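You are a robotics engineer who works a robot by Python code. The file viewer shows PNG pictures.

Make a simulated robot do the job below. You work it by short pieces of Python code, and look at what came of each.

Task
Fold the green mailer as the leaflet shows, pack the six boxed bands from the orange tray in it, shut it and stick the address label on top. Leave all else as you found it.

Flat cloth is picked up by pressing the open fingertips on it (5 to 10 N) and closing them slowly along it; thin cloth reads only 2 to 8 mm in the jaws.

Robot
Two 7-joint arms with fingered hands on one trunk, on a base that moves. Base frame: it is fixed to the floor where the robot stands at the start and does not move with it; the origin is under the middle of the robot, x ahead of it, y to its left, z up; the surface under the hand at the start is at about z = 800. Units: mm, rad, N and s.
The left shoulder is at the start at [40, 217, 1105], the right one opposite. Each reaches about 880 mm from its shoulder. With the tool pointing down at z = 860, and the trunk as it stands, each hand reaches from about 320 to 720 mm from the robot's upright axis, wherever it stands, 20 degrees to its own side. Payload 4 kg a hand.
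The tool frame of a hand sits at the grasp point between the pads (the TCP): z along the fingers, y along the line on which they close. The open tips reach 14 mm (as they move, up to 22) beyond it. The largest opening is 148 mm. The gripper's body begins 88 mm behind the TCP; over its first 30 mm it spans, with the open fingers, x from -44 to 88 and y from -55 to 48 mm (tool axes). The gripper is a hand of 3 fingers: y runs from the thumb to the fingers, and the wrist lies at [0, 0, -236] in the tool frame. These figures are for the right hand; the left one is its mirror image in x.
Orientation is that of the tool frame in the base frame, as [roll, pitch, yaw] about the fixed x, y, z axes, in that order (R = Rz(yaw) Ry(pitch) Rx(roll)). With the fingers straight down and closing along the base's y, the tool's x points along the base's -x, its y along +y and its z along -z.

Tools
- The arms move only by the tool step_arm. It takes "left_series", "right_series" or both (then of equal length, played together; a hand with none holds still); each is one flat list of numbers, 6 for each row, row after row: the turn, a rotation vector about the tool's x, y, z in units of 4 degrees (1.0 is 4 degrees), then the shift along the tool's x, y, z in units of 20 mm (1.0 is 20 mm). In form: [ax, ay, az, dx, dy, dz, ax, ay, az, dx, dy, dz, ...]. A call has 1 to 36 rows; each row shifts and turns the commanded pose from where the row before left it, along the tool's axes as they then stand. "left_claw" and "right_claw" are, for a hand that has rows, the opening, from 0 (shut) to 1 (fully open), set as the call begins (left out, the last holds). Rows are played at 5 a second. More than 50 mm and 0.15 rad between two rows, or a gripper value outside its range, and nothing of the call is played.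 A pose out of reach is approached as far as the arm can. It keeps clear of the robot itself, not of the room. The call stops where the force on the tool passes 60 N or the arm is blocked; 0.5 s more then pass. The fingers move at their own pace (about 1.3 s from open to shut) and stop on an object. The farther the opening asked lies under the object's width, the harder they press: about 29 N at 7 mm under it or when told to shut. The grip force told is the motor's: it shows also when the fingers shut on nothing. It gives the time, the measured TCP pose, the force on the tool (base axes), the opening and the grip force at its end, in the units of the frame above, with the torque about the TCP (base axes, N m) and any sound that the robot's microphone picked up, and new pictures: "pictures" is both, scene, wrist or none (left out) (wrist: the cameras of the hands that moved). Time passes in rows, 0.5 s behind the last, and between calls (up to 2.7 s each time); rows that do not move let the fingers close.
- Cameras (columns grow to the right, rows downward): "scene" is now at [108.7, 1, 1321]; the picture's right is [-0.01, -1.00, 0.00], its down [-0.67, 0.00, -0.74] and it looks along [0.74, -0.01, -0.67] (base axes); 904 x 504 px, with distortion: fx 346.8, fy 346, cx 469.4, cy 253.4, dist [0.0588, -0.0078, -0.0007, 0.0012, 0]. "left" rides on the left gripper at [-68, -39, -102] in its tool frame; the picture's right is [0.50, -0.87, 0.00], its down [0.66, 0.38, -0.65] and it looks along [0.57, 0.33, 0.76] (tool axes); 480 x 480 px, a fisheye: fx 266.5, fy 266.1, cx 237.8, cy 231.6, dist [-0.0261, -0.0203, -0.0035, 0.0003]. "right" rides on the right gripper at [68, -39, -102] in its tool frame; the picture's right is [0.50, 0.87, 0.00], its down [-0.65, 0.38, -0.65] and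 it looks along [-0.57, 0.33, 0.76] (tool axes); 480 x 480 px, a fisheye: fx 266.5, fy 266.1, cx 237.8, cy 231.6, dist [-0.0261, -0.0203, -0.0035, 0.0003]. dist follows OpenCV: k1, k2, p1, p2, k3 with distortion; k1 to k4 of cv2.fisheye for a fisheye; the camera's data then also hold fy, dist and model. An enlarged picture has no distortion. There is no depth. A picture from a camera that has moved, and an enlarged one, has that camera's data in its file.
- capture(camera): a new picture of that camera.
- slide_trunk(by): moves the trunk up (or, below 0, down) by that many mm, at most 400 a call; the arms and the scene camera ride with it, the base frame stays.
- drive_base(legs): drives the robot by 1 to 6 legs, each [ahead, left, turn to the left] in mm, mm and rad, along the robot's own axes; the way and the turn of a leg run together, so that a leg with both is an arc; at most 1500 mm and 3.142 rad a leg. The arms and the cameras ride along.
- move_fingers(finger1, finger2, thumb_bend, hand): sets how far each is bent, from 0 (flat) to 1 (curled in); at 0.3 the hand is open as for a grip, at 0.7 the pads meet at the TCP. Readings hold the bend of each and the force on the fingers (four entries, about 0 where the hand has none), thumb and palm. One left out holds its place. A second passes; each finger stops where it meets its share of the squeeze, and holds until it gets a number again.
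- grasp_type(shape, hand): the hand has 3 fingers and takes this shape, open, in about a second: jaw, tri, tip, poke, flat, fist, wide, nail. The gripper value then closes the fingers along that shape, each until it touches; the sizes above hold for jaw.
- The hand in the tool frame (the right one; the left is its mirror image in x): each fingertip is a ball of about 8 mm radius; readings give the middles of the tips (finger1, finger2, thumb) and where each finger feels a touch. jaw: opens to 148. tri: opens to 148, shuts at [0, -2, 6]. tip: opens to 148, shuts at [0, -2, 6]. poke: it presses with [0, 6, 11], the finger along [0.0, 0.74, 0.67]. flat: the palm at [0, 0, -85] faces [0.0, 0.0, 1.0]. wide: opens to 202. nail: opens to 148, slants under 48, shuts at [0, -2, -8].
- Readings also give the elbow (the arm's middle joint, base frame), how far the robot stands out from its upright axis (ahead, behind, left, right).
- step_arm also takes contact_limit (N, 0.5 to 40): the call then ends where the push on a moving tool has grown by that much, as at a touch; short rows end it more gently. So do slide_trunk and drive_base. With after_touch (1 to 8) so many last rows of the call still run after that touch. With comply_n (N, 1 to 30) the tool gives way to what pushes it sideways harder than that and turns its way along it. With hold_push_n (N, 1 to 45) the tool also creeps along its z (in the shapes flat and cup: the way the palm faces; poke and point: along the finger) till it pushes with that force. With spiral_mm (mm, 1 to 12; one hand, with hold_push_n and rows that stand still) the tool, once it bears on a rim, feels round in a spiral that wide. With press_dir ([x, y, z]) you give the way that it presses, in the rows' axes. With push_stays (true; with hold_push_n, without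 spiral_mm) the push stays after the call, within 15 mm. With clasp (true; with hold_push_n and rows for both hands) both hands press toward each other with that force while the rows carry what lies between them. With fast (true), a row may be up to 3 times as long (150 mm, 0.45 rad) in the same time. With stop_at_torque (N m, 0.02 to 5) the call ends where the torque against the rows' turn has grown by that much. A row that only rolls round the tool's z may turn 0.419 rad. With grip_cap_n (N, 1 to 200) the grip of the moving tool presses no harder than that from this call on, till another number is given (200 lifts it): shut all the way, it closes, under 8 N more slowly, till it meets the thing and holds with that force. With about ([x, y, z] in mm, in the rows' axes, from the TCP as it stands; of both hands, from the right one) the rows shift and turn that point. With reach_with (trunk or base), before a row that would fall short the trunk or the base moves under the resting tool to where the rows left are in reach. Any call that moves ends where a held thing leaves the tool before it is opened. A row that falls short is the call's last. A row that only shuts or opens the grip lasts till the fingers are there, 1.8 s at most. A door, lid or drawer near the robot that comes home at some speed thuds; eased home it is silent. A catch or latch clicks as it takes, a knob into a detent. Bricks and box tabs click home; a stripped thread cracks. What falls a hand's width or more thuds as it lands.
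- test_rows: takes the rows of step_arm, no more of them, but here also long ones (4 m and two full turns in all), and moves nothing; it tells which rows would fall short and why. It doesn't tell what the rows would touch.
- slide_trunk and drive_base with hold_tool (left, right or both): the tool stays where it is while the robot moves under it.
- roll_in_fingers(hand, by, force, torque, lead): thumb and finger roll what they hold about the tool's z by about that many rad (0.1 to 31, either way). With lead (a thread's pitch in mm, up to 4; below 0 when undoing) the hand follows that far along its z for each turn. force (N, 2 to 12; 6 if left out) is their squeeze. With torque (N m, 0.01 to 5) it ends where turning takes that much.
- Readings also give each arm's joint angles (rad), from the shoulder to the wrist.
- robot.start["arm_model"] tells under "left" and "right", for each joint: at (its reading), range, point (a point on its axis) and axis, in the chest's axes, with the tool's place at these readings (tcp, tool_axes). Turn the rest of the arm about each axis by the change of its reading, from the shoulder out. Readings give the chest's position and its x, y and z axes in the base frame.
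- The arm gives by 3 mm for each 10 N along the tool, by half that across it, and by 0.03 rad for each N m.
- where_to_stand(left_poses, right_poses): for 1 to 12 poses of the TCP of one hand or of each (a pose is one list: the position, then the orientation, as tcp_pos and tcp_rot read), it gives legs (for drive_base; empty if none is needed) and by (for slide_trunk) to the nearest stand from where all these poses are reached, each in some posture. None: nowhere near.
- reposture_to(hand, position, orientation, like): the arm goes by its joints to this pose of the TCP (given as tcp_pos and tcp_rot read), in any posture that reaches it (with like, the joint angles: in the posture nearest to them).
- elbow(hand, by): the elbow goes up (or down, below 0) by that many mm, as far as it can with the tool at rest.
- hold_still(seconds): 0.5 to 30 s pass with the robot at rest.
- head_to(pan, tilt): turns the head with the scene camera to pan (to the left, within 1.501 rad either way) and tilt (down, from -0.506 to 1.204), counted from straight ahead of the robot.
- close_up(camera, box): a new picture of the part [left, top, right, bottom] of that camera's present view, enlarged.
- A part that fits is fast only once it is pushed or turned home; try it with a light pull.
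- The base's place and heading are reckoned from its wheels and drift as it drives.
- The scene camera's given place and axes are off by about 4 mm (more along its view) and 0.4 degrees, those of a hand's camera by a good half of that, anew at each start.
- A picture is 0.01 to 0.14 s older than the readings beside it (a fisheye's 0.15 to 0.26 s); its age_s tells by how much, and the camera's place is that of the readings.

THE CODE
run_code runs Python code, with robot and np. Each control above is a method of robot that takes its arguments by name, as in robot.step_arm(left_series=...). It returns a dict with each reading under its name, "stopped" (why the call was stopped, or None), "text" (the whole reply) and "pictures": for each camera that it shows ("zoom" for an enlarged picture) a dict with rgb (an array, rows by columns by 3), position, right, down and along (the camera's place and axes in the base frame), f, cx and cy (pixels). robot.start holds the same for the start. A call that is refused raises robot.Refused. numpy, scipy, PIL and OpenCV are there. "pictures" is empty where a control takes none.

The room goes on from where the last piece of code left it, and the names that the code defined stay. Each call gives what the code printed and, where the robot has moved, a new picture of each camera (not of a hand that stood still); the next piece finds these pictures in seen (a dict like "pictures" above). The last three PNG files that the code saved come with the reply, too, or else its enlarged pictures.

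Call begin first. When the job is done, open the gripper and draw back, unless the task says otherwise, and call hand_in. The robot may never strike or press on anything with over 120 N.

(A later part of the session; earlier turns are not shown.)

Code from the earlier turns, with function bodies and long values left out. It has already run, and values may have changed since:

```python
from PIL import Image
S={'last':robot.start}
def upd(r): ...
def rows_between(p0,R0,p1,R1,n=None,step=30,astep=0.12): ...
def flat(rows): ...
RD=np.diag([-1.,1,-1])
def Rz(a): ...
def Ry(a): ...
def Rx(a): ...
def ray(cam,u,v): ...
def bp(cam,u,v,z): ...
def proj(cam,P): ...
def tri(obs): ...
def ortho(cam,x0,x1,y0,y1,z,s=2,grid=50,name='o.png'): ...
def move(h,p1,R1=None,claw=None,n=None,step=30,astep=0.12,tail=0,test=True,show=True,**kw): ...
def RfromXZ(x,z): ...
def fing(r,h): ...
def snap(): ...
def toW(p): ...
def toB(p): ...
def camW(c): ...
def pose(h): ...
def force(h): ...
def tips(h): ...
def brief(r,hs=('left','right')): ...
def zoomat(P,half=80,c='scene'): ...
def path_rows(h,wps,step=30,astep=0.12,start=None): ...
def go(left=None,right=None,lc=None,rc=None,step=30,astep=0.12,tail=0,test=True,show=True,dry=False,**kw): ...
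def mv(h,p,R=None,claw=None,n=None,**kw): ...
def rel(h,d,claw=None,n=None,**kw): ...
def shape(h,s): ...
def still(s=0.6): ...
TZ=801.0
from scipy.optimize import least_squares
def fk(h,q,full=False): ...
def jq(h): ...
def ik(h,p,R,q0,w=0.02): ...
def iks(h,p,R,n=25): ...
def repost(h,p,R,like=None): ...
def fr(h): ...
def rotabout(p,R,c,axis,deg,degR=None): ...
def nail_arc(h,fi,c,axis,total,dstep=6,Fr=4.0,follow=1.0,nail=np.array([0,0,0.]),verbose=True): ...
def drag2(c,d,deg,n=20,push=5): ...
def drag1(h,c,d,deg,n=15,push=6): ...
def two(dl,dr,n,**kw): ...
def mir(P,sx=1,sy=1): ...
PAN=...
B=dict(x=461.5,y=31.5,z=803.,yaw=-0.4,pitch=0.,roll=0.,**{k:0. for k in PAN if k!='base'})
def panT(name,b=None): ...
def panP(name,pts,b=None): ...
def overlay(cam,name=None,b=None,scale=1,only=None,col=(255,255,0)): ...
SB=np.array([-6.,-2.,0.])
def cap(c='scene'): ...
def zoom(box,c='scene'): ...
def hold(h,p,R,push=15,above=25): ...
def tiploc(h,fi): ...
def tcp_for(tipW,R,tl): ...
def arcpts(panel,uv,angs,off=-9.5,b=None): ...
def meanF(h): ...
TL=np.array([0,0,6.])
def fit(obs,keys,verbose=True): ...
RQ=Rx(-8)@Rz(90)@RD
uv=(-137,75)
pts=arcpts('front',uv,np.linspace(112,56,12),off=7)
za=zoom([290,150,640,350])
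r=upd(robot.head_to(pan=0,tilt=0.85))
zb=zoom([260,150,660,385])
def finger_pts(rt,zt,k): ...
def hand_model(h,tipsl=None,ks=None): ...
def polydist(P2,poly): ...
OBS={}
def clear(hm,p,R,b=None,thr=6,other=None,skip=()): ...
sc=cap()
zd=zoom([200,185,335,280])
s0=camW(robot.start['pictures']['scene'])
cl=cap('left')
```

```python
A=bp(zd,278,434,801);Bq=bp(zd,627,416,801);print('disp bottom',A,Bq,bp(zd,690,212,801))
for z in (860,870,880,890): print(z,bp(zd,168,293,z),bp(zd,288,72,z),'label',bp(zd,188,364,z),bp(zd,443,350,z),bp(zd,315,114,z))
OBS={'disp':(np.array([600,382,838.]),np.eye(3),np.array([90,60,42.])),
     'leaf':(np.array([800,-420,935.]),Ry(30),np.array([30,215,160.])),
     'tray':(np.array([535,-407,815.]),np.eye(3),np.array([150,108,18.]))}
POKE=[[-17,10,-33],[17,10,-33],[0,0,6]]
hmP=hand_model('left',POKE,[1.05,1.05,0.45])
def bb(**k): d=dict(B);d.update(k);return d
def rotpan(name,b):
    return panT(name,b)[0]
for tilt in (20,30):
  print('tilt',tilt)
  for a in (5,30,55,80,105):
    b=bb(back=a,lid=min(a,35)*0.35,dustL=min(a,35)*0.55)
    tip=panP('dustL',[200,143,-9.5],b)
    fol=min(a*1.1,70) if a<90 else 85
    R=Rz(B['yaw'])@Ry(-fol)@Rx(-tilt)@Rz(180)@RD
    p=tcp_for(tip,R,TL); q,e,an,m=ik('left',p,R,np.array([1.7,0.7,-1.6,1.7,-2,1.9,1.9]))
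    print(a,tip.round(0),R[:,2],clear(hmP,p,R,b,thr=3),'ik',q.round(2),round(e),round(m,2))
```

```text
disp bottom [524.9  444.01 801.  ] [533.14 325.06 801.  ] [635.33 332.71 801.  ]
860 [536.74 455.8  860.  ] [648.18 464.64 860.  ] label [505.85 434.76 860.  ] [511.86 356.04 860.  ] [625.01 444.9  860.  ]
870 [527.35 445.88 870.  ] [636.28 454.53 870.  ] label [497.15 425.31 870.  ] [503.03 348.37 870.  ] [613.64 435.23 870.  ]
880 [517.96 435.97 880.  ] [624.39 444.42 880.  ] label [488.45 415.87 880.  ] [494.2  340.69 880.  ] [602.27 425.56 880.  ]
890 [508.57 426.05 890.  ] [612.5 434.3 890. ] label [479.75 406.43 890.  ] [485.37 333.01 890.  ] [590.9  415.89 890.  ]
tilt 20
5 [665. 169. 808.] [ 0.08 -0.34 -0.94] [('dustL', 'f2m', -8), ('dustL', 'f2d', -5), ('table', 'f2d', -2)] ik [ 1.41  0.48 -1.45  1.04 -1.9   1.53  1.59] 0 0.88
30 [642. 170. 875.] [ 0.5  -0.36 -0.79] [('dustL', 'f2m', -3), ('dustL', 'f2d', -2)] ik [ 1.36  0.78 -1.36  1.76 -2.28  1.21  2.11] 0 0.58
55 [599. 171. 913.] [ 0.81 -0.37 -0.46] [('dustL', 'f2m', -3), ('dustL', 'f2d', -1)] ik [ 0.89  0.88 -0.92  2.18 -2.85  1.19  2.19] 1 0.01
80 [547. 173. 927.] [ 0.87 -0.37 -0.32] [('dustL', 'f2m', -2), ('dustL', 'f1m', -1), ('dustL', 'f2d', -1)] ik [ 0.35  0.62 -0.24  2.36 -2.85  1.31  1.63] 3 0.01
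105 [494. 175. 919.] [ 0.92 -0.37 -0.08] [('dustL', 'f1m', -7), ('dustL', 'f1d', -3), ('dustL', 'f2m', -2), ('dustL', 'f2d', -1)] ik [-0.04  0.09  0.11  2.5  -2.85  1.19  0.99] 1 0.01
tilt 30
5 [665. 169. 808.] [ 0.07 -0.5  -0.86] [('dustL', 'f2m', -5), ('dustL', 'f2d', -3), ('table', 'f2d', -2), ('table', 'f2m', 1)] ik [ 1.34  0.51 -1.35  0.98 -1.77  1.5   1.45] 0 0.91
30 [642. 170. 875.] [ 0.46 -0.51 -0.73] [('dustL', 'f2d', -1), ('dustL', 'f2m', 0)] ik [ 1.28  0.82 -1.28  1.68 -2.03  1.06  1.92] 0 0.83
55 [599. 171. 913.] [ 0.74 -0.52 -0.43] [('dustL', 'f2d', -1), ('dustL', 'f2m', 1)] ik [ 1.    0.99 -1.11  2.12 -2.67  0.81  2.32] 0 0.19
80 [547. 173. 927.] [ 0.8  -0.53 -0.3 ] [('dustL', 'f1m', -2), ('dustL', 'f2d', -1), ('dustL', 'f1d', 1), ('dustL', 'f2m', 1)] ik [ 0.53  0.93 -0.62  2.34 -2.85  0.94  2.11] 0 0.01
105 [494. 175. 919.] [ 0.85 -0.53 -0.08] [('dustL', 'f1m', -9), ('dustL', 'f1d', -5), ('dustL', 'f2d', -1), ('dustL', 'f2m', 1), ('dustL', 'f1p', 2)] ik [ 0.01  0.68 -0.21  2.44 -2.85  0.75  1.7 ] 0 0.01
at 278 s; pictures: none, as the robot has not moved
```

```python
OBS['disp']=(np.array([575,387,836.]),Rz(4),np.array([78,62,38.]))
PEG0=[[-96,55.5,-12.5],[96,55.5,-12.5],[0,-54,14.4]]
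PEG1=[[-17,10,-33],[17,10,-33],[0,-54,14.4]]
PEG2=[[-96,55.5,-12.5],[96,55.5,-12.5],[0,-19,11.5]]
for nm,T,ks in (('splay',PEG0,[.3,.3,.3]),('curl',PEG1,[1.05,1.05,.3]),('splay.7',PEG2,[.3,.3,.5])):
  hm=hand_model('left',T,ks);tl=np.array(T[2])
  for tilt,roll0 in ((65,0),(55,0)):
    print(nm,'tilt',tilt)
    q=np.array([1.7,0.7,-1.6,1.7,-2,1.9,1.9])
    for a in (5,30,55,80,105):
      b=bb(back=a,lid=min(a,35)*0.35,dustL=min(a,35)*0.55)
      tip=panP('dustL',[203,143,-10],b)
      R=Rz(B['yaw'])@Ry(-a*0.4)@Rx(-tilt)@Rz(180)@RD
      p=tcp_for(tip,R,tl); q,e,an,m=ik('left',p,R,q)
      print('  ',a,tip.round(0),clear(hm,p,R,b,thr=3),'ik',q.round(2),round(e),round(m,2))
```

```text
splay tilt 65
   5 [668. 169. 808.] [('dustL', 'f2m', -7), ('dustL', 'f2d', -4), ('table', 'f2d', -2)] ik [ 1.25  0.41 -1.09  0.49 -1.46  1.83  0.87] 0 0.45
   30 [644. 170. 877.] [('dustL', 'f2m', -1), ('dustL', 'f2d', 0)] ik [ 1.16  0.65 -0.93  1.1  -1.43  1.57  1.2 ] 0 1.05
   55 [600. 172. 915.] [('dustL', 'f2d', 0), ('dustL', 'f2m', 1)] ik [ 1.04  0.81 -0.81  1.52 -1.42  1.37  1.36] 0 0.99
   80 [547. 173. 930.] [('dustL', 'f2d', -1), ('dustL', 'f2m', 2)] ik [ 0.88  0.96 -0.69  1.86 -1.39  1.16  1.42] 0 0.66
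   105 [493. 175. 921.] [('dustL', 'f2d', -1)] ik [ 0.62  1.11 -0.57  2.13 -1.35  0.91  1.37] 0 0.39
splay tilt 55
   5 [668. 169. 808.] [('dustL', 'f2m', -10), ('dustL', 'f2d', -6), ('table', 'f2d', -2)] ik [ 1.28  0.46 -1.14  0.7  -1.52  1.69  1.11] 0 0.67
   30 [644. 170. 877.] [('dustL', 'f2m', -5), ('dustL', 'f2d', -2)] ik [ 1.23  0.67 -1.02  1.22 -1.54  1.49  1.39] 0 1.07
   55 [600. 172. 915.] [('dustL', 'f2m', -2), ('dustL', 'f2d', -1), ('tuck', 'f1d', 1)] ik [ 1.14  0.83 -0.92  1.63 -1.57  1.31  1.58] 0 0.88
   80 [547. 173. 930.] [('dustL', 'f2d', -1), ('dustL', 'f2m', 0)] ik [ 1.01  0.99 -0.82  1.98 -1.6   1.1   1.71] 0 0.54
   105 [493. 175. 921.] [('dustL', 'f2d', -1), ('dustL', 'f2m', 2)] ik [ 0.8   1.16 -0.76  2.26 -1.67  0.82  1.79] 0 0.25
curl tilt 65
   5 [668. 169. 808.] [('dustL', 'f2m', -7), ('dustL', 'f2d', -4), ('table', 'f2d', -2)] ik [ 1.25  0.41 -1.09  0.49 -1.46  1.83  0.87] 0 0.45
   30 [644. 170. 877.] [('dustL', 'f2m', -1), ('dustL', 'f2d', 0)] ik [ 1.16  0.65 -0.93  1.1  -1.43  1.57  1.2 ] 0 1.05
   55 [600. 172. 915.] [('dustL', 'f2d', 0), ('dustL', 'f2m', 1)] ik [ 1.04  0.81 -0.81  1.52 -1.42  1.37  1.36] 0 0.99
   80 [547. 173. 930.] [('dustL', 'f2d', -1), ('dustL', 'f2m', 2)] ik [ 0.88  0.96 -0.69  1.86 -1.39  1.16  1.42] 0 0.66
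   105 [493. 175. 921.] [('dustL', 'f2d', -1)] ik [ 0.62  1.11 -0.57  2.13 -1.35  0.91  1.37] 0 0.39
curl tilt 55
   5 [668. 169. 808.] [('dustL', 'f2m', -10), ('dustL', 'f2d', -6), ('table', 'f2d', -2)] ik [ 1.28  0.46 -1.14  0.7  -1.52  1.69  1.11] 0 0.67
   30 [644. 170. 877.] [('dustL', 'f2m', -5), ('dustL', 'f2d', -2)] ik [ 1.23  0.67 -1.02  1.22 -1.54  1.49  1.39] 0 1.07
   55 [600. 172. 915.] [('dustL', 'f2m', -2), ('dustL', 'f2d', -1)] ik [ 1.14  0.83 -0.92  1.63 -1.57  1.31  1.58] 0 0.88
   80 [547. 173. 930.] [('dustL', 'f2d', -1), ('dustL', 'f2m', 0), ('dustL', 'f1m', 1)] ik [ 1.01  0.99 -0.82  1.98 -1.6   1.1   1.71] 0 0.54
   105 [493. 175. 921.] [('dustL', 'f2d', -1), ('dustL', 'f2m', 2)] ik [ 0.8   1.16 -0.76  2.26 -1.67  0.82  1.79] 0 0.25
splay.7 tilt 65
   5 [668. 169. 808.] [('disp', 'flange', -14), ('disp', 'wrist', -13), ('table', 'f2m', -7), ('table', 'f2p', -6), ('table', 'f2d', -5), ('dustL', 'f2d', 0), ('disp', 'palm', 0)] ik [ 1.25  0.33 -1.11  0.25 -1.49  1.92  0.67] 1 0.21
   30 [644. 170. 877.] [('dustL', 'f2d', 0)] ik [ 1.13  0.62 -0.93  0.99 -1.45  1.61  1.07] 0 0.96
   55 [600. 172. 915.] [('dustL', 'f2d', 0)] ik [ 1.01  0.79 -0.8   1.42 -1.42  1.41  1.24] 0 1.09
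   80 [547. 173. 930.] [('dustL', 'f2d', -1)] ik [ 0.83  0.93 -0.68  1.75 -1.4   1.21  1.29] 0 0.76
   105 [493. 175. 921.] [('dustL', 'f2d', -1)] ik [ 0.59  1.05 -0.55  2.01 -1.35  0.99  1.24] 0 0.5
splay.7 tilt 55
   5 [668. 169. 808.] [('table', 'f2m', -4), ('table', 'f2d', -2), ('dustL', 'f2m', 0), ('dustL', 'f2d', 0)] ik [ 1.26  0.42 -1.16  0.55 -1.53  1.74  0.96] 0 0.52
   30 [644. 170. 877.] [('dustL', 'f2d', 0)] ik [ 1.2   0.66 -1.02  1.13 -1.53  1.51  1.28] 0 1.06
   55 [600. 172. 915.] [('dustL', 'f2d', 0)] ik [ 1.1   0.83 -0.91  1.54 -1.55  1.33  1.46] 0 0.97
   80 [547. 173. 930.] [('dustL', 'f2d', -1)] ik [ 0.95  0.99 -0.81  1.88 -1.56  1.11  1.57] 0 0.63
   105 [493. 175. 921.] [('dustL', 'f2d', -1)] ik [ 0.74  1.15 -0.74  2.15 -1.58  0.83  1.61] 0 0.36
at 278 s; pictures: none, as the robot has not moved
```

```python
shape('right','jaw')
go(left=[([520,290,960],Rz(150)@RD)],right=[([400,-100,950],Rz(90)@RD)],rc=0.3,show=False)
Pp=panP('front',[-120,-25,-1]); print(Pp)
RG=Rz(B['yaw'])@Ry(-14)@Rz(90)@RD
pg=tcp_for(Pp,RG,np.array([0,0,6.]))
go(right=[(pg-RG[:,2]*60,RG),(pg,RG,5)],tail=1)
r=upd(robot.step_arm(right_series=[0]*6*6,right_claw=0,grip_cap_n=12)); brief(r,('right',))
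```

```text
[369.44   9.63 845.64]
t 284.2 stopped: None
  R p [368.2  11.3 851.8] z [ 0.24 -0.   -0.97] y [-0.97  0.03 -0.24] F [-0.3 -0.2  0.3] w 43.6 gf 0.0 ff [0.0, 0.0, 0.0, 0.0, 0.0, 0.0]
t 286.7 stopped: None
  R p [368.3  11.3 851.5] z [ 0.24 -0.   -0.97] y [-0.97  0.03 -0.24] F [-0.1 -0.   1. ] w 1.0 gf 11.9 ff [11.3, 10.8, 0.0, 0.0, 13.5, 0.0]
   >> right_touch: [[3.0, 2.6, 5.5], [-4.0, 2.5, 5.3], [0.0, -2.6, 6.0]]
at 287 s; pictures: scene, right, left
```

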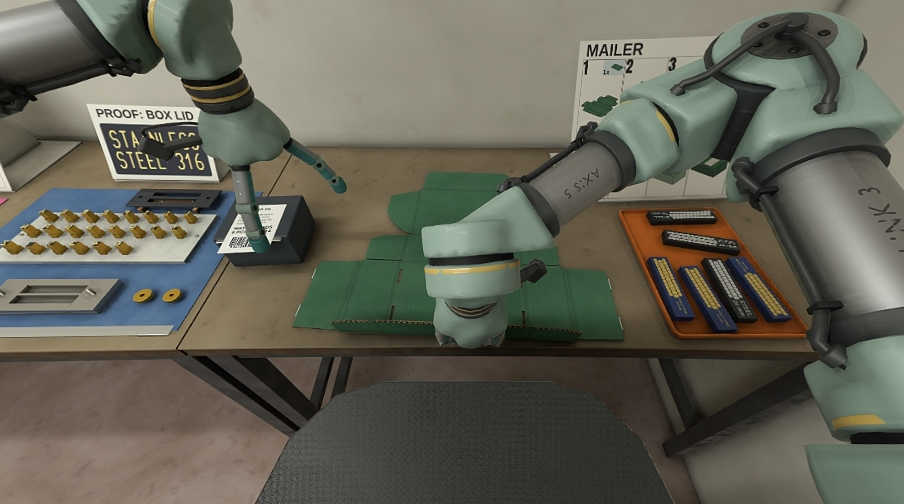

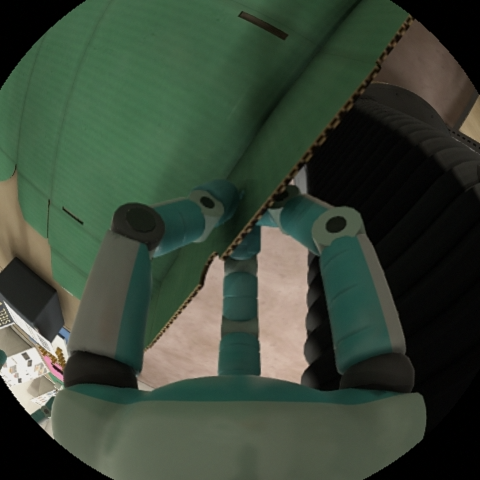

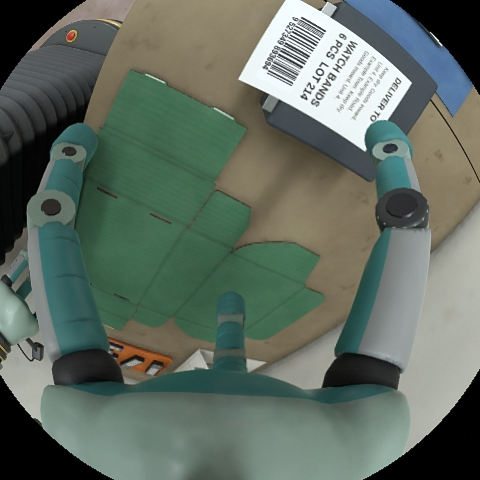

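```python
def fingers(h,f1=None,f2=None,th=None):
    a={k:v for k,v in (('finger1',f1),('finger2',f2),('thumb_bend',th)) if v is not None}
    r=upd(robot.move_fingers(hand=h,**a)); return r
RLp=Rz(12)@Rx(-60)@Rz(180)@RD; print(RLp[:,2])
go(left=[([640,250,990],RLp)],show=False)
fingers('left',0,0,0.3); fingers('left',None,None,0.62); r=still(); fing(r,'left')
p0,R0=pose('right'); piv=panP('tuck',[358.5,0,-2]); axy=Rz(B['yaw'])[:,1]
wps=[rotabout(p0,R0,piv,axy,a)+(1,) for a in np.linspace(0,17,16)[1:]]
go(right=wps)
zb=zoom([260,120,660,355]); 
```

```text
[ 0.18 -0.85 -0.5 ]
fingers bend [0.0, 0.0, 0.28] tips [[-98.1, 56.7, -13.4], [97.1, 55.7, -12.4], [0.5, -43.0, 12.8]] w 127.5
t 298.5 stopped: None
  R p [403.3  10.5 983.6] z [-0.05  0.   -1.  ] y [-1.    0.03  0.05] F [ 0.5 -1.2  0.4] w 0.4 gf 11.9 ff [12.4, 11.5, 0.1, 0.0, 15.7, 0.1]
   >> right_touch: [[4.1, 2.0, 5.9], [-3.7, 2.5, 4.8], [0.3, -2.6, 6.2]]
at 298 s; pictures: scene, right, left, 317_zoom.png
```

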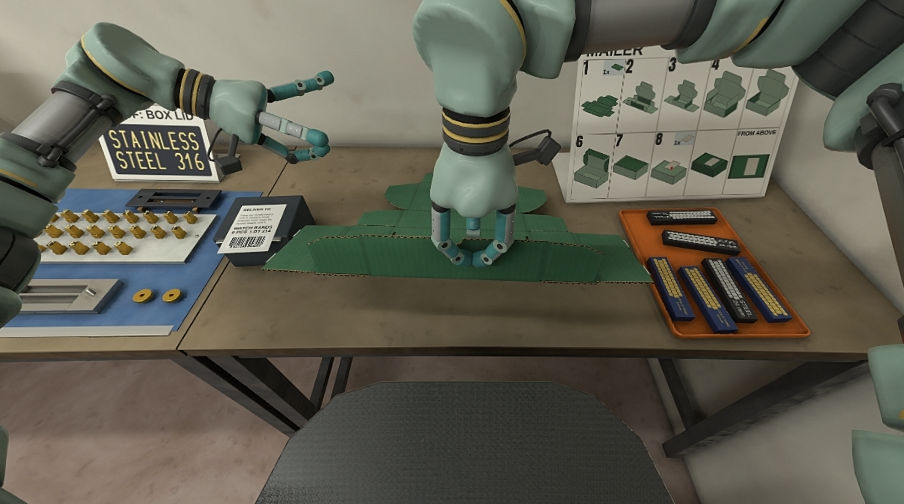

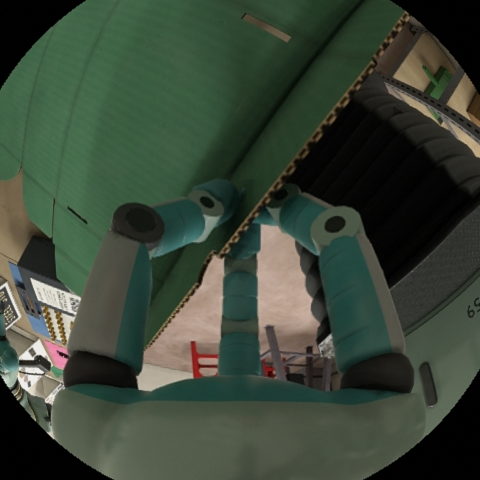

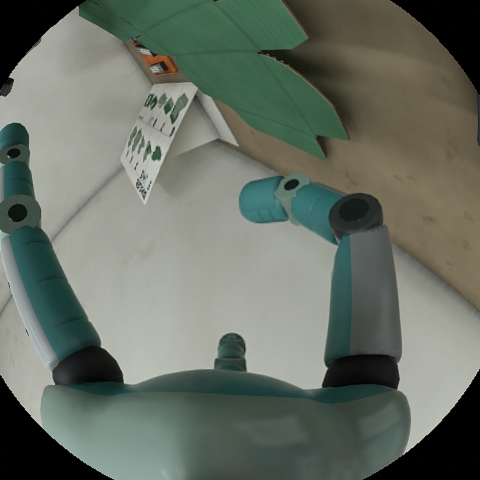

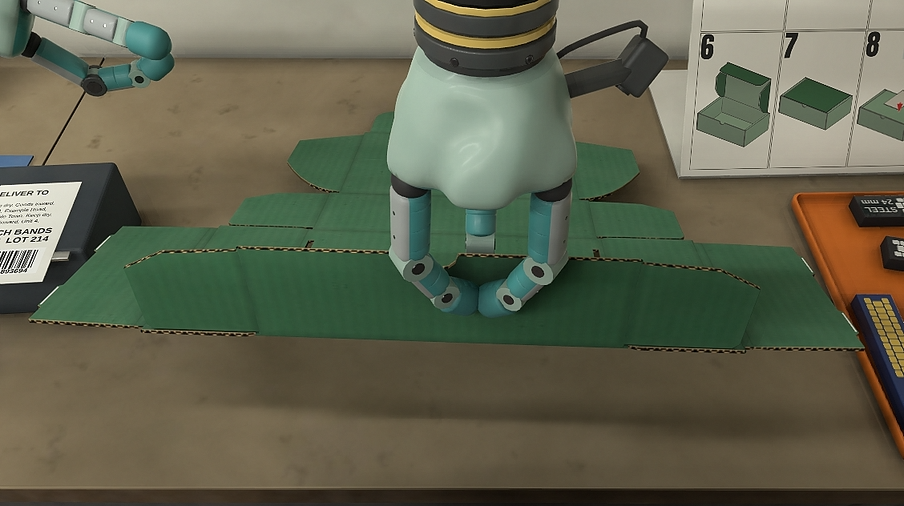

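```python
cl=cap('left'); B0=dict(B)
B.update(pitch=20,z=900,x=480,back=5,lid=5,tuck=2)
obs=[('inL',(-69.5,263.7),zb,(29,319)),('inL',(69.5,263.7),zb,(122,226)),('inR',(-69.5,-263.7),zb,(864,347)),('inR',(69.5,-263.7),zb,(796,247)),
('dustL',(210.5,167.5),zb,(288,161)),('dustL',(264.5,167.5),zb,(299,139)),('dustR',(264.5,-167.5),zb,(634,150)),('beL',(128,183),zb,(243,199)),('beR',(128,-183),zb,(677,211)),
('dustL',(264.5,167.5),cl,(347,138)),('front',(-146,113),zb,(237,246))]
fit(obs,['x','y','z','yaw','pitch','roll','back','lid','front'])
print(panP('dustL',[[200,143],[210.5,167.5],[264.5,167.5],[195,158]]),panP('tuck',[358.5,0]))
overlay(cl,'a.png',scale=2); overlay(zb,'b.png')
```

```text
{'x': 465.6, 'y': 29.7, 'z': 913.5, 'yaw': -2.2, 'pitch': 19.2, 'roll': 0.2, 'back': 2.4, 'lid': -0.9, 'front': 75.8} res [-3.   1.3  0.3  0.3  8.6  2.7  2.2  0.8  0.   0.4  1.6  1.6  1.5  0.8  2.  -0.8  1.3  0.2  6.7  6.1 -0.2 -0.1]
[[661.35 165.18 852.3 ]
 [672.32 189.27 849.18]
 [723.72 187.27 832.75]
 [657.19 180.35 853.87]] [807.19  16.39 805.86]
at 298 s; pictures: a.png, b.png
```

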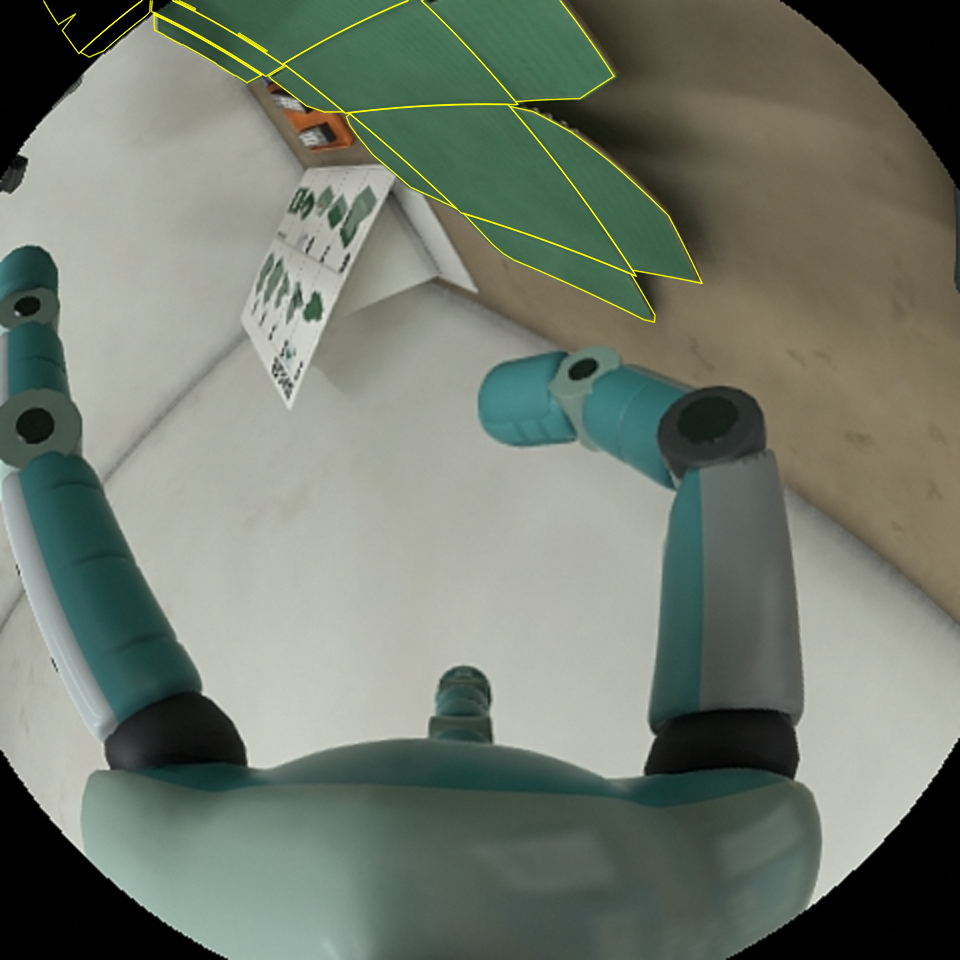

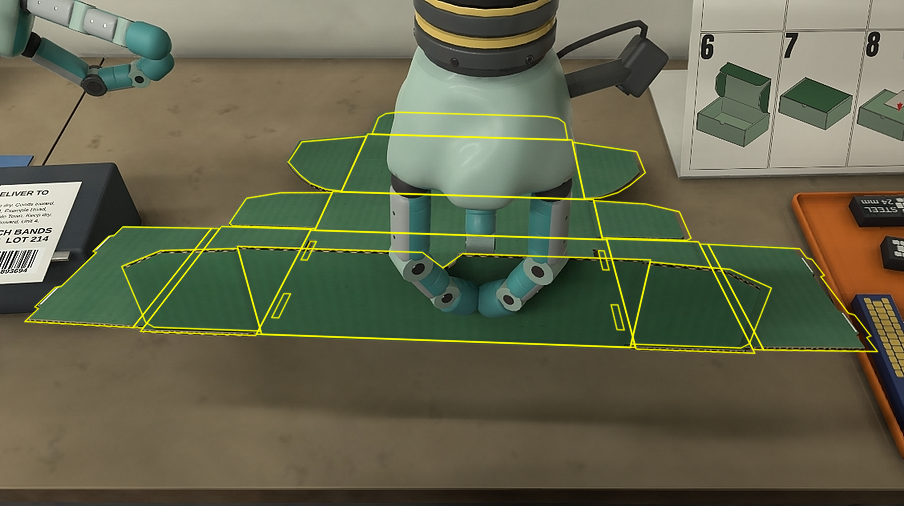

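```python
hm=hand_model('left',None,[.3,.3,.5]); tl=tiploc('left',2); print(tl)
oth=(hand_model('right'),)+pose('right')
tgt=panP('dustL',[198,136]); tgt[2]=820
way=[tgt+[0,60,90],tgt+[0,55,0],tgt]
for t in way:
    p=tcp_for(t,RLp,tl); print(t,clear(hm,p,RLp,other=oth,thr=10))
go(left=[(tcp_for(t,RLp,tl),RLp) for t in way],dry=True)
```

```text
[ -0.2 -13.5  -2.9]
[659.17 218.26 910.  ] []
[659.17 213.26 820.  ] [('disp', 'palm', -20), ('disp', 'cam', -8), ('table', 'f2p', -7), ('table', 'f2m', -5), ('disp', 'flange', -5), ('beL', 'f0d', -4), ('beL', 'f0m', -2), ('disp', 'wrist', 0), ('table', 'f2d', 3), ('beL', 'f0p', 6)]
[659.17 158.26 820.  ] [('table', 'f2p', -7), ('table', 'f2m', -5), ('back', 'f0d', -3), ('back', 'f0m', -1), ('beL', 'f0m', 0), ('disp', 'wrist', 1), ('table', 'f2d', 3), ('beL', 'f0p', 4), ('beL', 'f0d', 7)]
every row is in reach
left fingertips at the last pose, as now bent (base frame): [[676.0, 25.0, 886.0], [870.0, 44.0, 885.0], [771.0, 61.0, 819.0]]
at 298 s; pictures: scene
```

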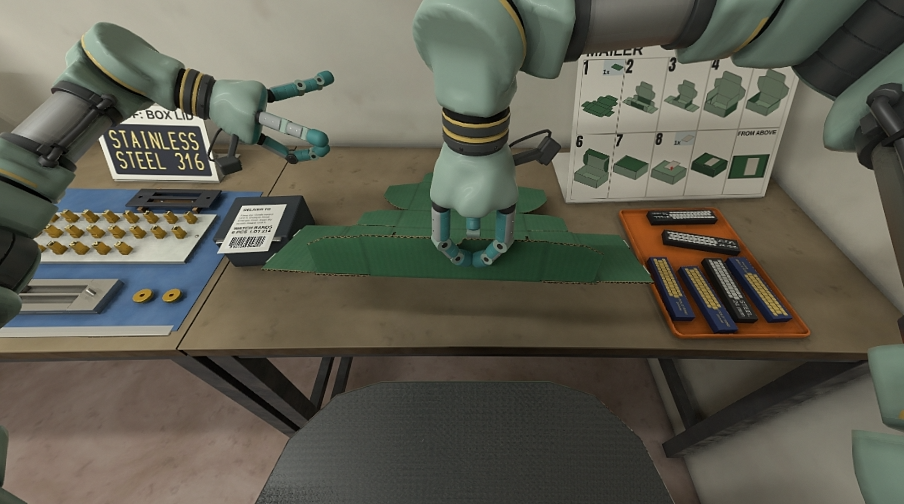

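```python
r=still(1); fing(r,'left')
for th in (0.3,0.45,0.5):
    fingers('left',None,None,th)
    for i in range(2):
        r=still(2); print(th,end=' '); fing(r,'left')
```

```text
fingers bend [0.0, 0.0, 0.64] tips [[-98.1, 56.7, -13.4], [97.1, 55.7, -12.4], [0.3, -14.7, -2.4]] w 106.8
0.3 fingers bend [0.0, 0.0, 0.07] tips [[-98.1, 56.7, -13.4], [97.1, 55.7, -12.4], [-0.2, -81.5, 5.8]] w 156.1
0.3 fingers bend [0.0, 0.0, 0.07] tips [[-98.1, 56.7, -13.4], [97.1, 55.7, -12.4], [-0.2, -81.5, 5.8]] w 156.1
0.45 fingers bend [0.0, 0.0, 0.09] tips [[-98.1, 56.7, -13.4], [97.1, 55.7, -12.4], [0.8, -82.7, 5.2]] w 156.4
0.45 fingers bend [0.0, 0.0, 0.09] tips [[-98.1, 56.7, -13.4], [97.1, 55.7, -12.4], [0.8, -82.7, 5.2]] w 156.4
0.5 fingers bend [0.0, 0.0, 0.33] tips [[-98.1, 56.7, -13.4], [97.1, 55.7, -12.4], [-1.1, -56.1, 7.1]] w 136.4
0.5 fingers bend [0.0, 0.0, 0.38] tips [[-98.1, 56.7, -13.4], [97.1, 55.7, -12.4], [0.0, -38.7, -1.7]] w 122.3
at 316 s; pictures: scene, left
```

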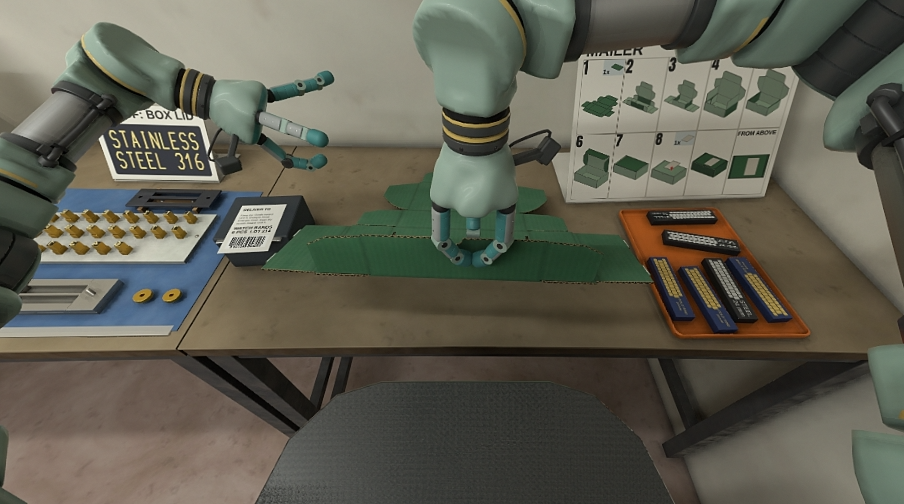

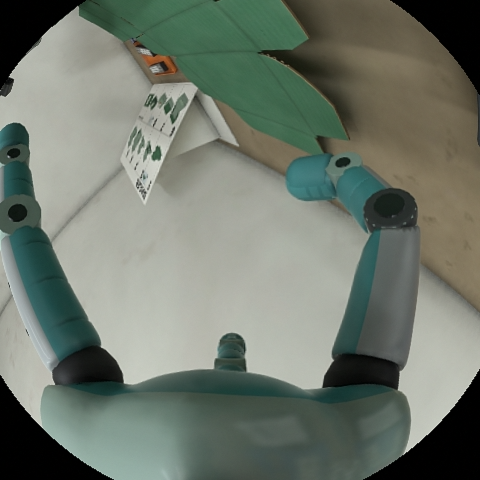

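```python
r=still(3); fing(r,'left'); r=still(3); fing(r,'left')
hm=hand_model('left',None,[.3,.3,.8]); tl=tiploc('left',2)
Bflat=dict(B0); Bflat.update(x=459,y=30,yaw=-2)
for tilt,yaw in ((45,0),(45,12),(52,0)):
    print('tilt',tilt,yaw); R=Rz(yaw)@Rx(-tilt)@Rz(180)@RD
    tgt=panP('dustL',[200,138]); tgt[2]=824
    for t in [tgt+[0,50,60],tgt+[0,45,0],tgt]:
        print('  ',t,clear(hm,tcp_for(t,R,tl),R,other=oth,thr=6))
    q=jq('left')
    for a in (10,30,55,80,105):
      b=dict(Bflat);b.update(back=a,lid=min(a,35)*0.35,dustL=min(a,35)*0.55)
      tip=panP('dustL',[200,140,-10],b)
      R1=Ry(-a*0.6)@R
      p=tcp_for(tip,R1,tl); q,e,an,m=ik('left',p,R1,q)
      print('  ',a,tip.round(0),clear(hm,p,R1,b,thr=3),'ik',q.round(2),round(e),round(m,2))
```

```text
fingers bend [0.0, 0.0, 0.4] tips [[-98.1, 56.7, -13.4], [97.1, 55.7, -12.4], [0.1, -31.8, -7.0]] w 116.5
fingers bend [0.0, 0.0, 0.41] tips [[-98.1, 56.7, -13.4], [97.1, 55.7, -12.4], [0.1, -30.1, -7.4]] w 116.1
tilt 45 0
   [661.15 210.18 884.  ] []
   [661.15 205.18 824.  ] [('beL', 'f0d', -2), ('back', 'f0d', 2), ('table', 'f2m', 4), ('beL', 'f0m', 5)]
   [661.15 160.18 824.  ] [('back', 'f0d', -1), ('table', 'f2m', 4), ('back', 'f0m', 6)]
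   10 [663. 164. 822.] [('dustL', 'f2d', -1), ('table', 'f2m', 2)] ik [ 1.26  0.52 -1.2   0.99 -1.61  1.45  1.4 ] 0 0.92
   30 [641. 165. 874.] [('dustL', 'f2d', -1)] ik [ 1.22  0.69 -1.12  1.41 -1.7   1.27  1.62] 0 1.09
   55 [599. 167. 912.] [('tuck', 'f1d', -9), ('dustL', 'f2d', -1), ('tuck', 'f1m', 1)] ik [ 1.13  0.86 -1.03  1.82 -1.87  1.07  1.85] 0 0.69
   80 [547. 168. 927.] [('tuck', 'f1m', -5), ('dustL', 'f2d', -1), ('tuck', 'f1d', 3)] ik [ 0.94  0.99 -0.93  2.17 -2.16  0.88  2.05] 0 0.35
   105 [494. 170. 919.] [('dustL', 'f2d', -1)] ik [ 0.58  1.07 -0.76  2.41 -2.57  0.72  2.19] 0 0.11
tilt 45 12
   [661.15 210.18 884.  ] []
   [661.15 205.18 824.  ] [('back', 'f0d', 2), ('table', 'f2m', 4), ('beL', 'f0d', 5)]
   [661.15 160.18 824.  ] [('beL', 'cam', -5), ('back', 'f0d', 3), ('table', 'f2m', 4)]
   10 [663. 164. 822.] [('dustL', 'f2d', -1), ('table', 'f2m', 1)] ik [ 1.19  0.59 -1.14  1.19 -1.69  1.25  1.77] 0 0.99
   30 [641. 165. 874.] [('dustL', 'f2d', -1)] ik [ 1.15  0.73 -1.07  1.55 -1.81  1.1   1.96] 0 0.97
   55 [599. 167. 912.] [('tuck', 'f1d', -1), ('dustL', 'f2d', -1)] ik [ 1.03  0.88 -0.98  1.92 -2.04  0.93  2.18] 0 0.59
   80 [547. 168. 927.] [('dustL', 'f2d', -1)] ik [ 0.8   0.98 -0.84  2.23 -2.38  0.79  2.36] 0 0.29
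   105 [494. 170. 919.] [('dustL', 'f2d', -1)] ik [ 0.39  1.   -0.62  2.42 -2.76  0.63  2.42] 0 0.1
tilt 52 0
   [661.15 210.18 884.  ] []
   [661.15 205.18 824.  ] [('table', 'f2m', 2), ('disp', 'cam', 3), ('beL', 'f0d', 4)]
   [661.15 160.18 824.  ] [('table', 'f2m', 2), ('back', 'f0d', 5)]
   10 [663. 164. 822.] [('dustL', 'f2d', -1), ('table', 'f2m', 0)] ik [ 1.21  0.52 -1.14  0.92 -1.52  1.48  1.28] 0 0.89
   30 [641. 165. 874.] [('dustL', 'f2d', -1)] ik [ 1.16  0.69 -1.05  1.34 -1.58  1.28  1.48] 0 1.09
   55 [599. 167. 912.] [('tuck', 'f1d', -4), ('dustL', 'f2d', -1)] ik [ 1.05  0.86 -0.95  1.76 -1.69  1.05  1.65] 0 0.76
   80 [547. 168. 927.] [('tuck', 'f1m', -2), ('tuck', 'f1d', -1), ('dustL', 'f2d', -1)] ik [ 0.88  1.   -0.87  2.09 -1.87  0.79  1.79] 0 0.42
   105 [494. 170. 919.] [('dustL', 'f2d', -1)] ik [ 0.56  1.1  -0.73  2.32 -2.17  0.54  1.9 ] 0 0.19
at 322 s; pictures: scene, left
```

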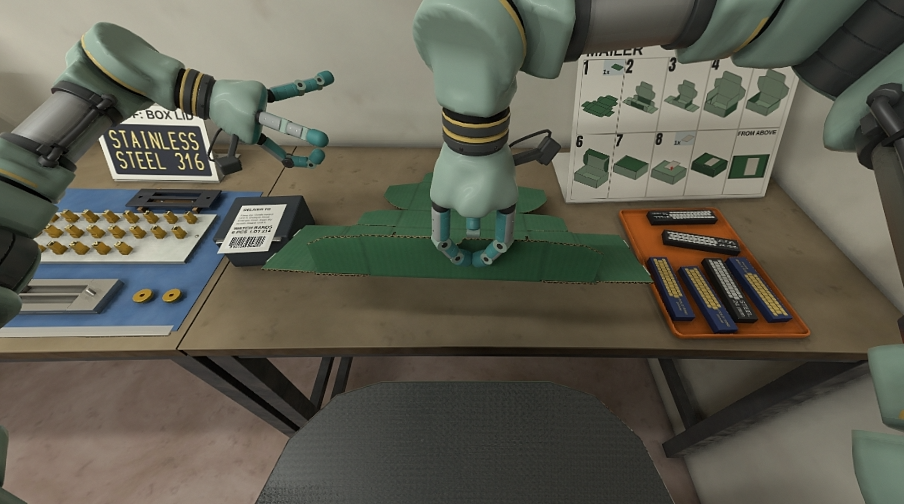

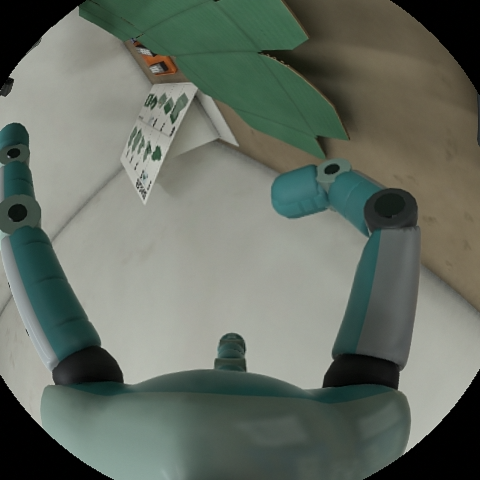

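```python
RH=Ry(10)@Rz(4)@Rx(-47)@Rz(180)@RD
tgt=panP('dustL',[200,140]); tgt[2]=828
way=[tgt+[0,55,70],tgt+[0,45,0],tgt]
for t in way: print('  ',t,clear(hm,tcp_for(t,RH,tl),RH,other=oth,thr=6))
go(left=[(tcp_for(way[0],RH,tl),RH)],step=20)
go(left=[(tcp_for(way[1],RH,tl),RH,8),(tcp_for(way[2],RH,tl),RH,6)],contact_limit=4); fr('left')
```

```text
[661.23 217.18 898.  ] []
   [661.23 207.18 828.  ] []
   [661.23 162.18 828.  ] []
t 324.4 stopped: None
  L p [667.8 191.  914.4] z [-0.06 -0.73 -0.68] y [ 0.18 -0.68  0.71] F [-0.9  0.   0.5] w 116.0 gf 0.1 ff [0.0, 0.0, 0.0, 0.0, 0.1, 0.0]
   >> right_touch: [[3.9, 0.7, 5.5], [-5.3, 0.9, 5.9], [0.2, -3.7, 5.8]]
t 330.5 stopped: None
  L p [665.2 136.6 843.8] z [-0.07 -0.73 -0.68] y [ 0.17 -0.68  0.71] F [-0.2 -1.2  1.1] w 115.8 gf 0.0 ff [0.0, 0.1, 0.0, 0.0, 0.0, 0.0]
   >> right_touch: [[3.9, 2.1, 6.5], [-4.8, 0.2, 6.1], [0.5, -4.1, 5.3]]
   tips [[579.3, 101.8, 910.3], [770.9, 113.8, 875.2], [660.7, 164.3, 828.8]] ff [0.0, 0.1, 0.0, 0.0, 0.0, 0.0] F [-0.2 -1.2  1.1] touch [None, None, [-1.1, 5.6, 9.1]]
at 331 s; pictures: scene, left
```

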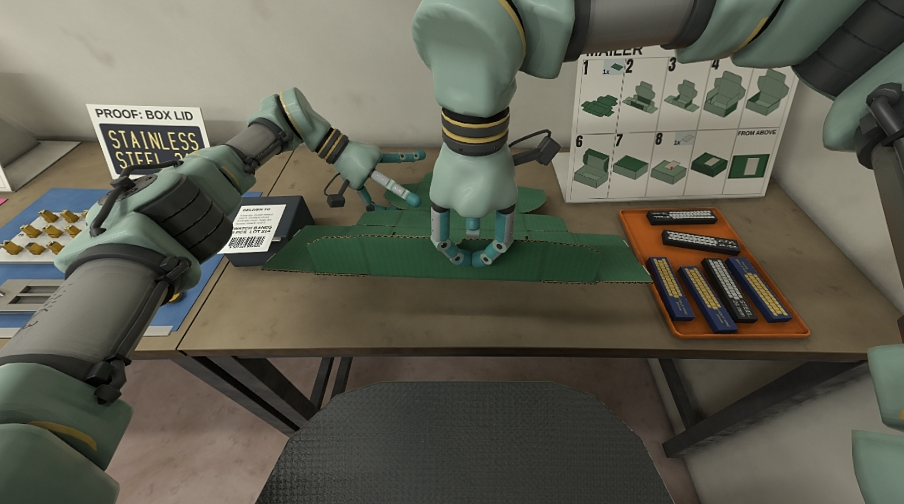

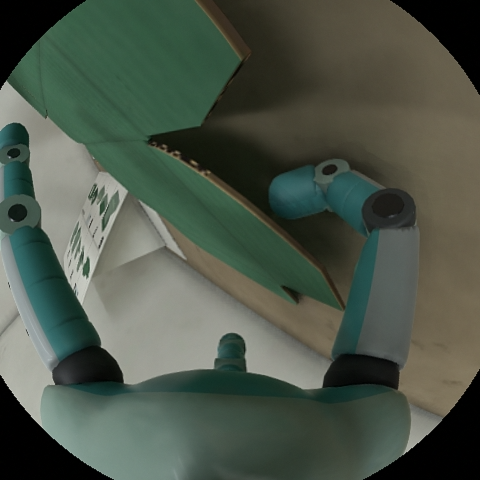

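```python
RH0=Rz(10)@Rx(-47)@Rz(180)@RD
RH1=Ry(-6)@RH0
tipw=tips('left')[2]+[0,-2,-3]
wps=[rotabout(p0,R0,piv,axy,a)+(1,) for a in np.linspace(17,0,18)[1:]]
pl,Rl=pose('left')
go(right=wps,left=[(pl,Rl,5),(tcp_for(tipw,RH1,tl),RH1,12)]); fr('left')
r=upd(robot.step_arm(right_series=[0]*6*4,right_claw=0.25,grip_cap_n=200)); brief(r)
zb=zoom([260,150,660,385]); B.update(B0); B.update(back=12,front=72); overlay(zb,'b.png')
```

```text
t 335.5 stopped: None
  L p [661.9 137.9 843. ] z [ 0.2  -0.72 -0.67] y [ 0.05 -0.67  0.74] F [ 0.2 -0.3 -0.2] w 109.7 gf 0.4 ff [0.0, 0.0, 0.0, 0.1, 0.6, 0.1]
  R p [366.9  11.2 850.8] z [ 0.24 -0.01 -0.97] y [-0.97  0.03 -0.24] F [-0.1  0.4  2.4] w 0.3 gf 12.0 ff [12.9, 12.3, 0.0, 0.0, 17.9, 0.1]
   >> left_touch: [-, -, [-0.8, -15.5, -20.8]]
   >> right_touch: [[4.2, 1.1, 5.4], [-5.1, 0.6, 5.2], [0.7, -3.2, 7.3]]
   tips [[565.8, 91.9, 883.8], [757.1, 126.4, 902.1], [657.1, 163.7, 839.6]] ff [0.0, 0.0, 0.0, 0.1, 0.6, 0.1] F [ 0.2 -0.3 -0.2] touch [None, None, [-0.8, -15.5, -20.8]]
t 337.6 stopped: None
  L p [661.7 137.4 843.1] z [ 0.2  -0.72 -0.67] y [ 0.05 -0.67  0.74] F [ 0.5 -1.1  0. ] w 113.1 gf 0.8 ff [0.1, 0.0, 0.0, 0.0, 0.5, 0.0]
  R p [366.5  10.9 848.8] z [ 0.24 -0.01 -0.97] y [-0.97  0.03 -0.24] F [-0.5 -0.9  0. ] w 37.0 gf 0.0 ff [0.1, 0.0, 0.1, 0.0, 0.1, 0.0]
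   >> left_touch: [-, -, [-0.2, -20.1, -18.7]]
at 338 s; pictures: scene, right, left, b.png
```

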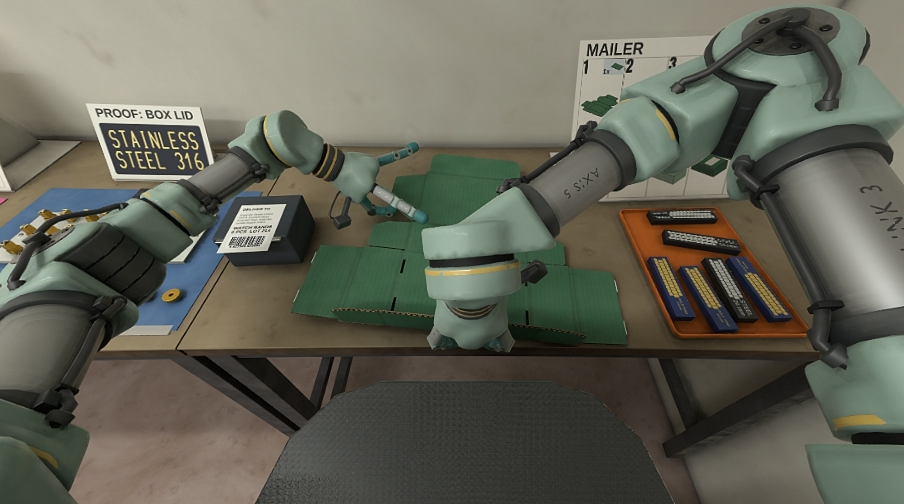

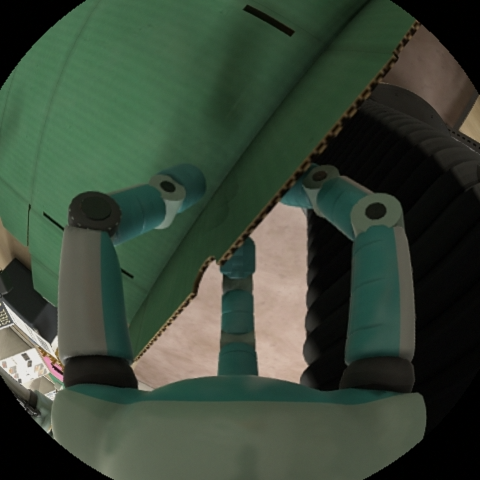

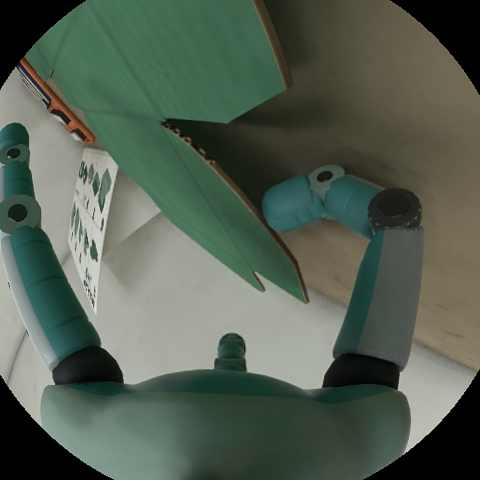

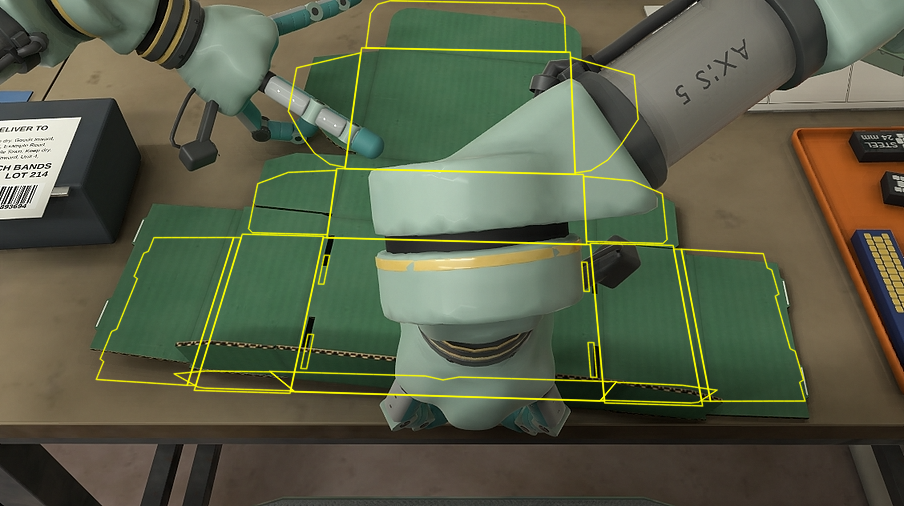

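```python
cl=cap('left'); fing(S['last'],'left')
B.update(back=3,pitch=-5,roll=3,z=815)
obs=[('inL',(-69.5,263.7),zb,(92,347)),('inL',(69.5,263.7),zb,(153,204)),('inR',(-69.5,-263.7),zb,(808,415)),('inR',(69.5,-263.7),zb,(780,264)),
('dustL',(264.5,167.5),zb,(314,57)),('beL',(128,183),zb,(263,160)),('dustL',(264.5,167.5),cl,(308,300)),('beL',(128,183),cl,(288,87)),('beL',(141,157),cl,(228,123)),('dustL',(148,105.5),cl,(163,121)),('feL',(-128,183),zb,(177,344))]
fit(obs,['x','y','z','yaw','pitch','roll','back','lid','front'])
Rk,t=panT('dustL'); print('thumb in flap frame',(tips('left')[2]-t)@Rk)
overlay(cl,'a.png',scale=2); overlay(zb,'b.png')
```

```text
fingers bend [0.0, 0.0, 0.53] tips [[-98.1, 56.7, -13.4], [97.1, 55.7, -12.4], [-0.6, -25.3, -15.4]] w 113.1
{'x': 453.9, 'y': 21.1, 'z': 821.0, 'yaw': -4.2, 'pitch': -0.5, 'roll': 4.2, 'back': 2.6, 'lid': 2.8, 'front': 75.4} res [-0.7  0.7  3.3  0.2  7.6  5.9  1.6  4.1  3.4  1.5  5.3  2.1  5.9  5.2 -0.5  2.5  0.9 -3.8 -1.4  1.3  1.   0.3]
thumb in flap frame [191.47 159.4   -7.43]
at 338 s; pictures: a.png, b.png
```

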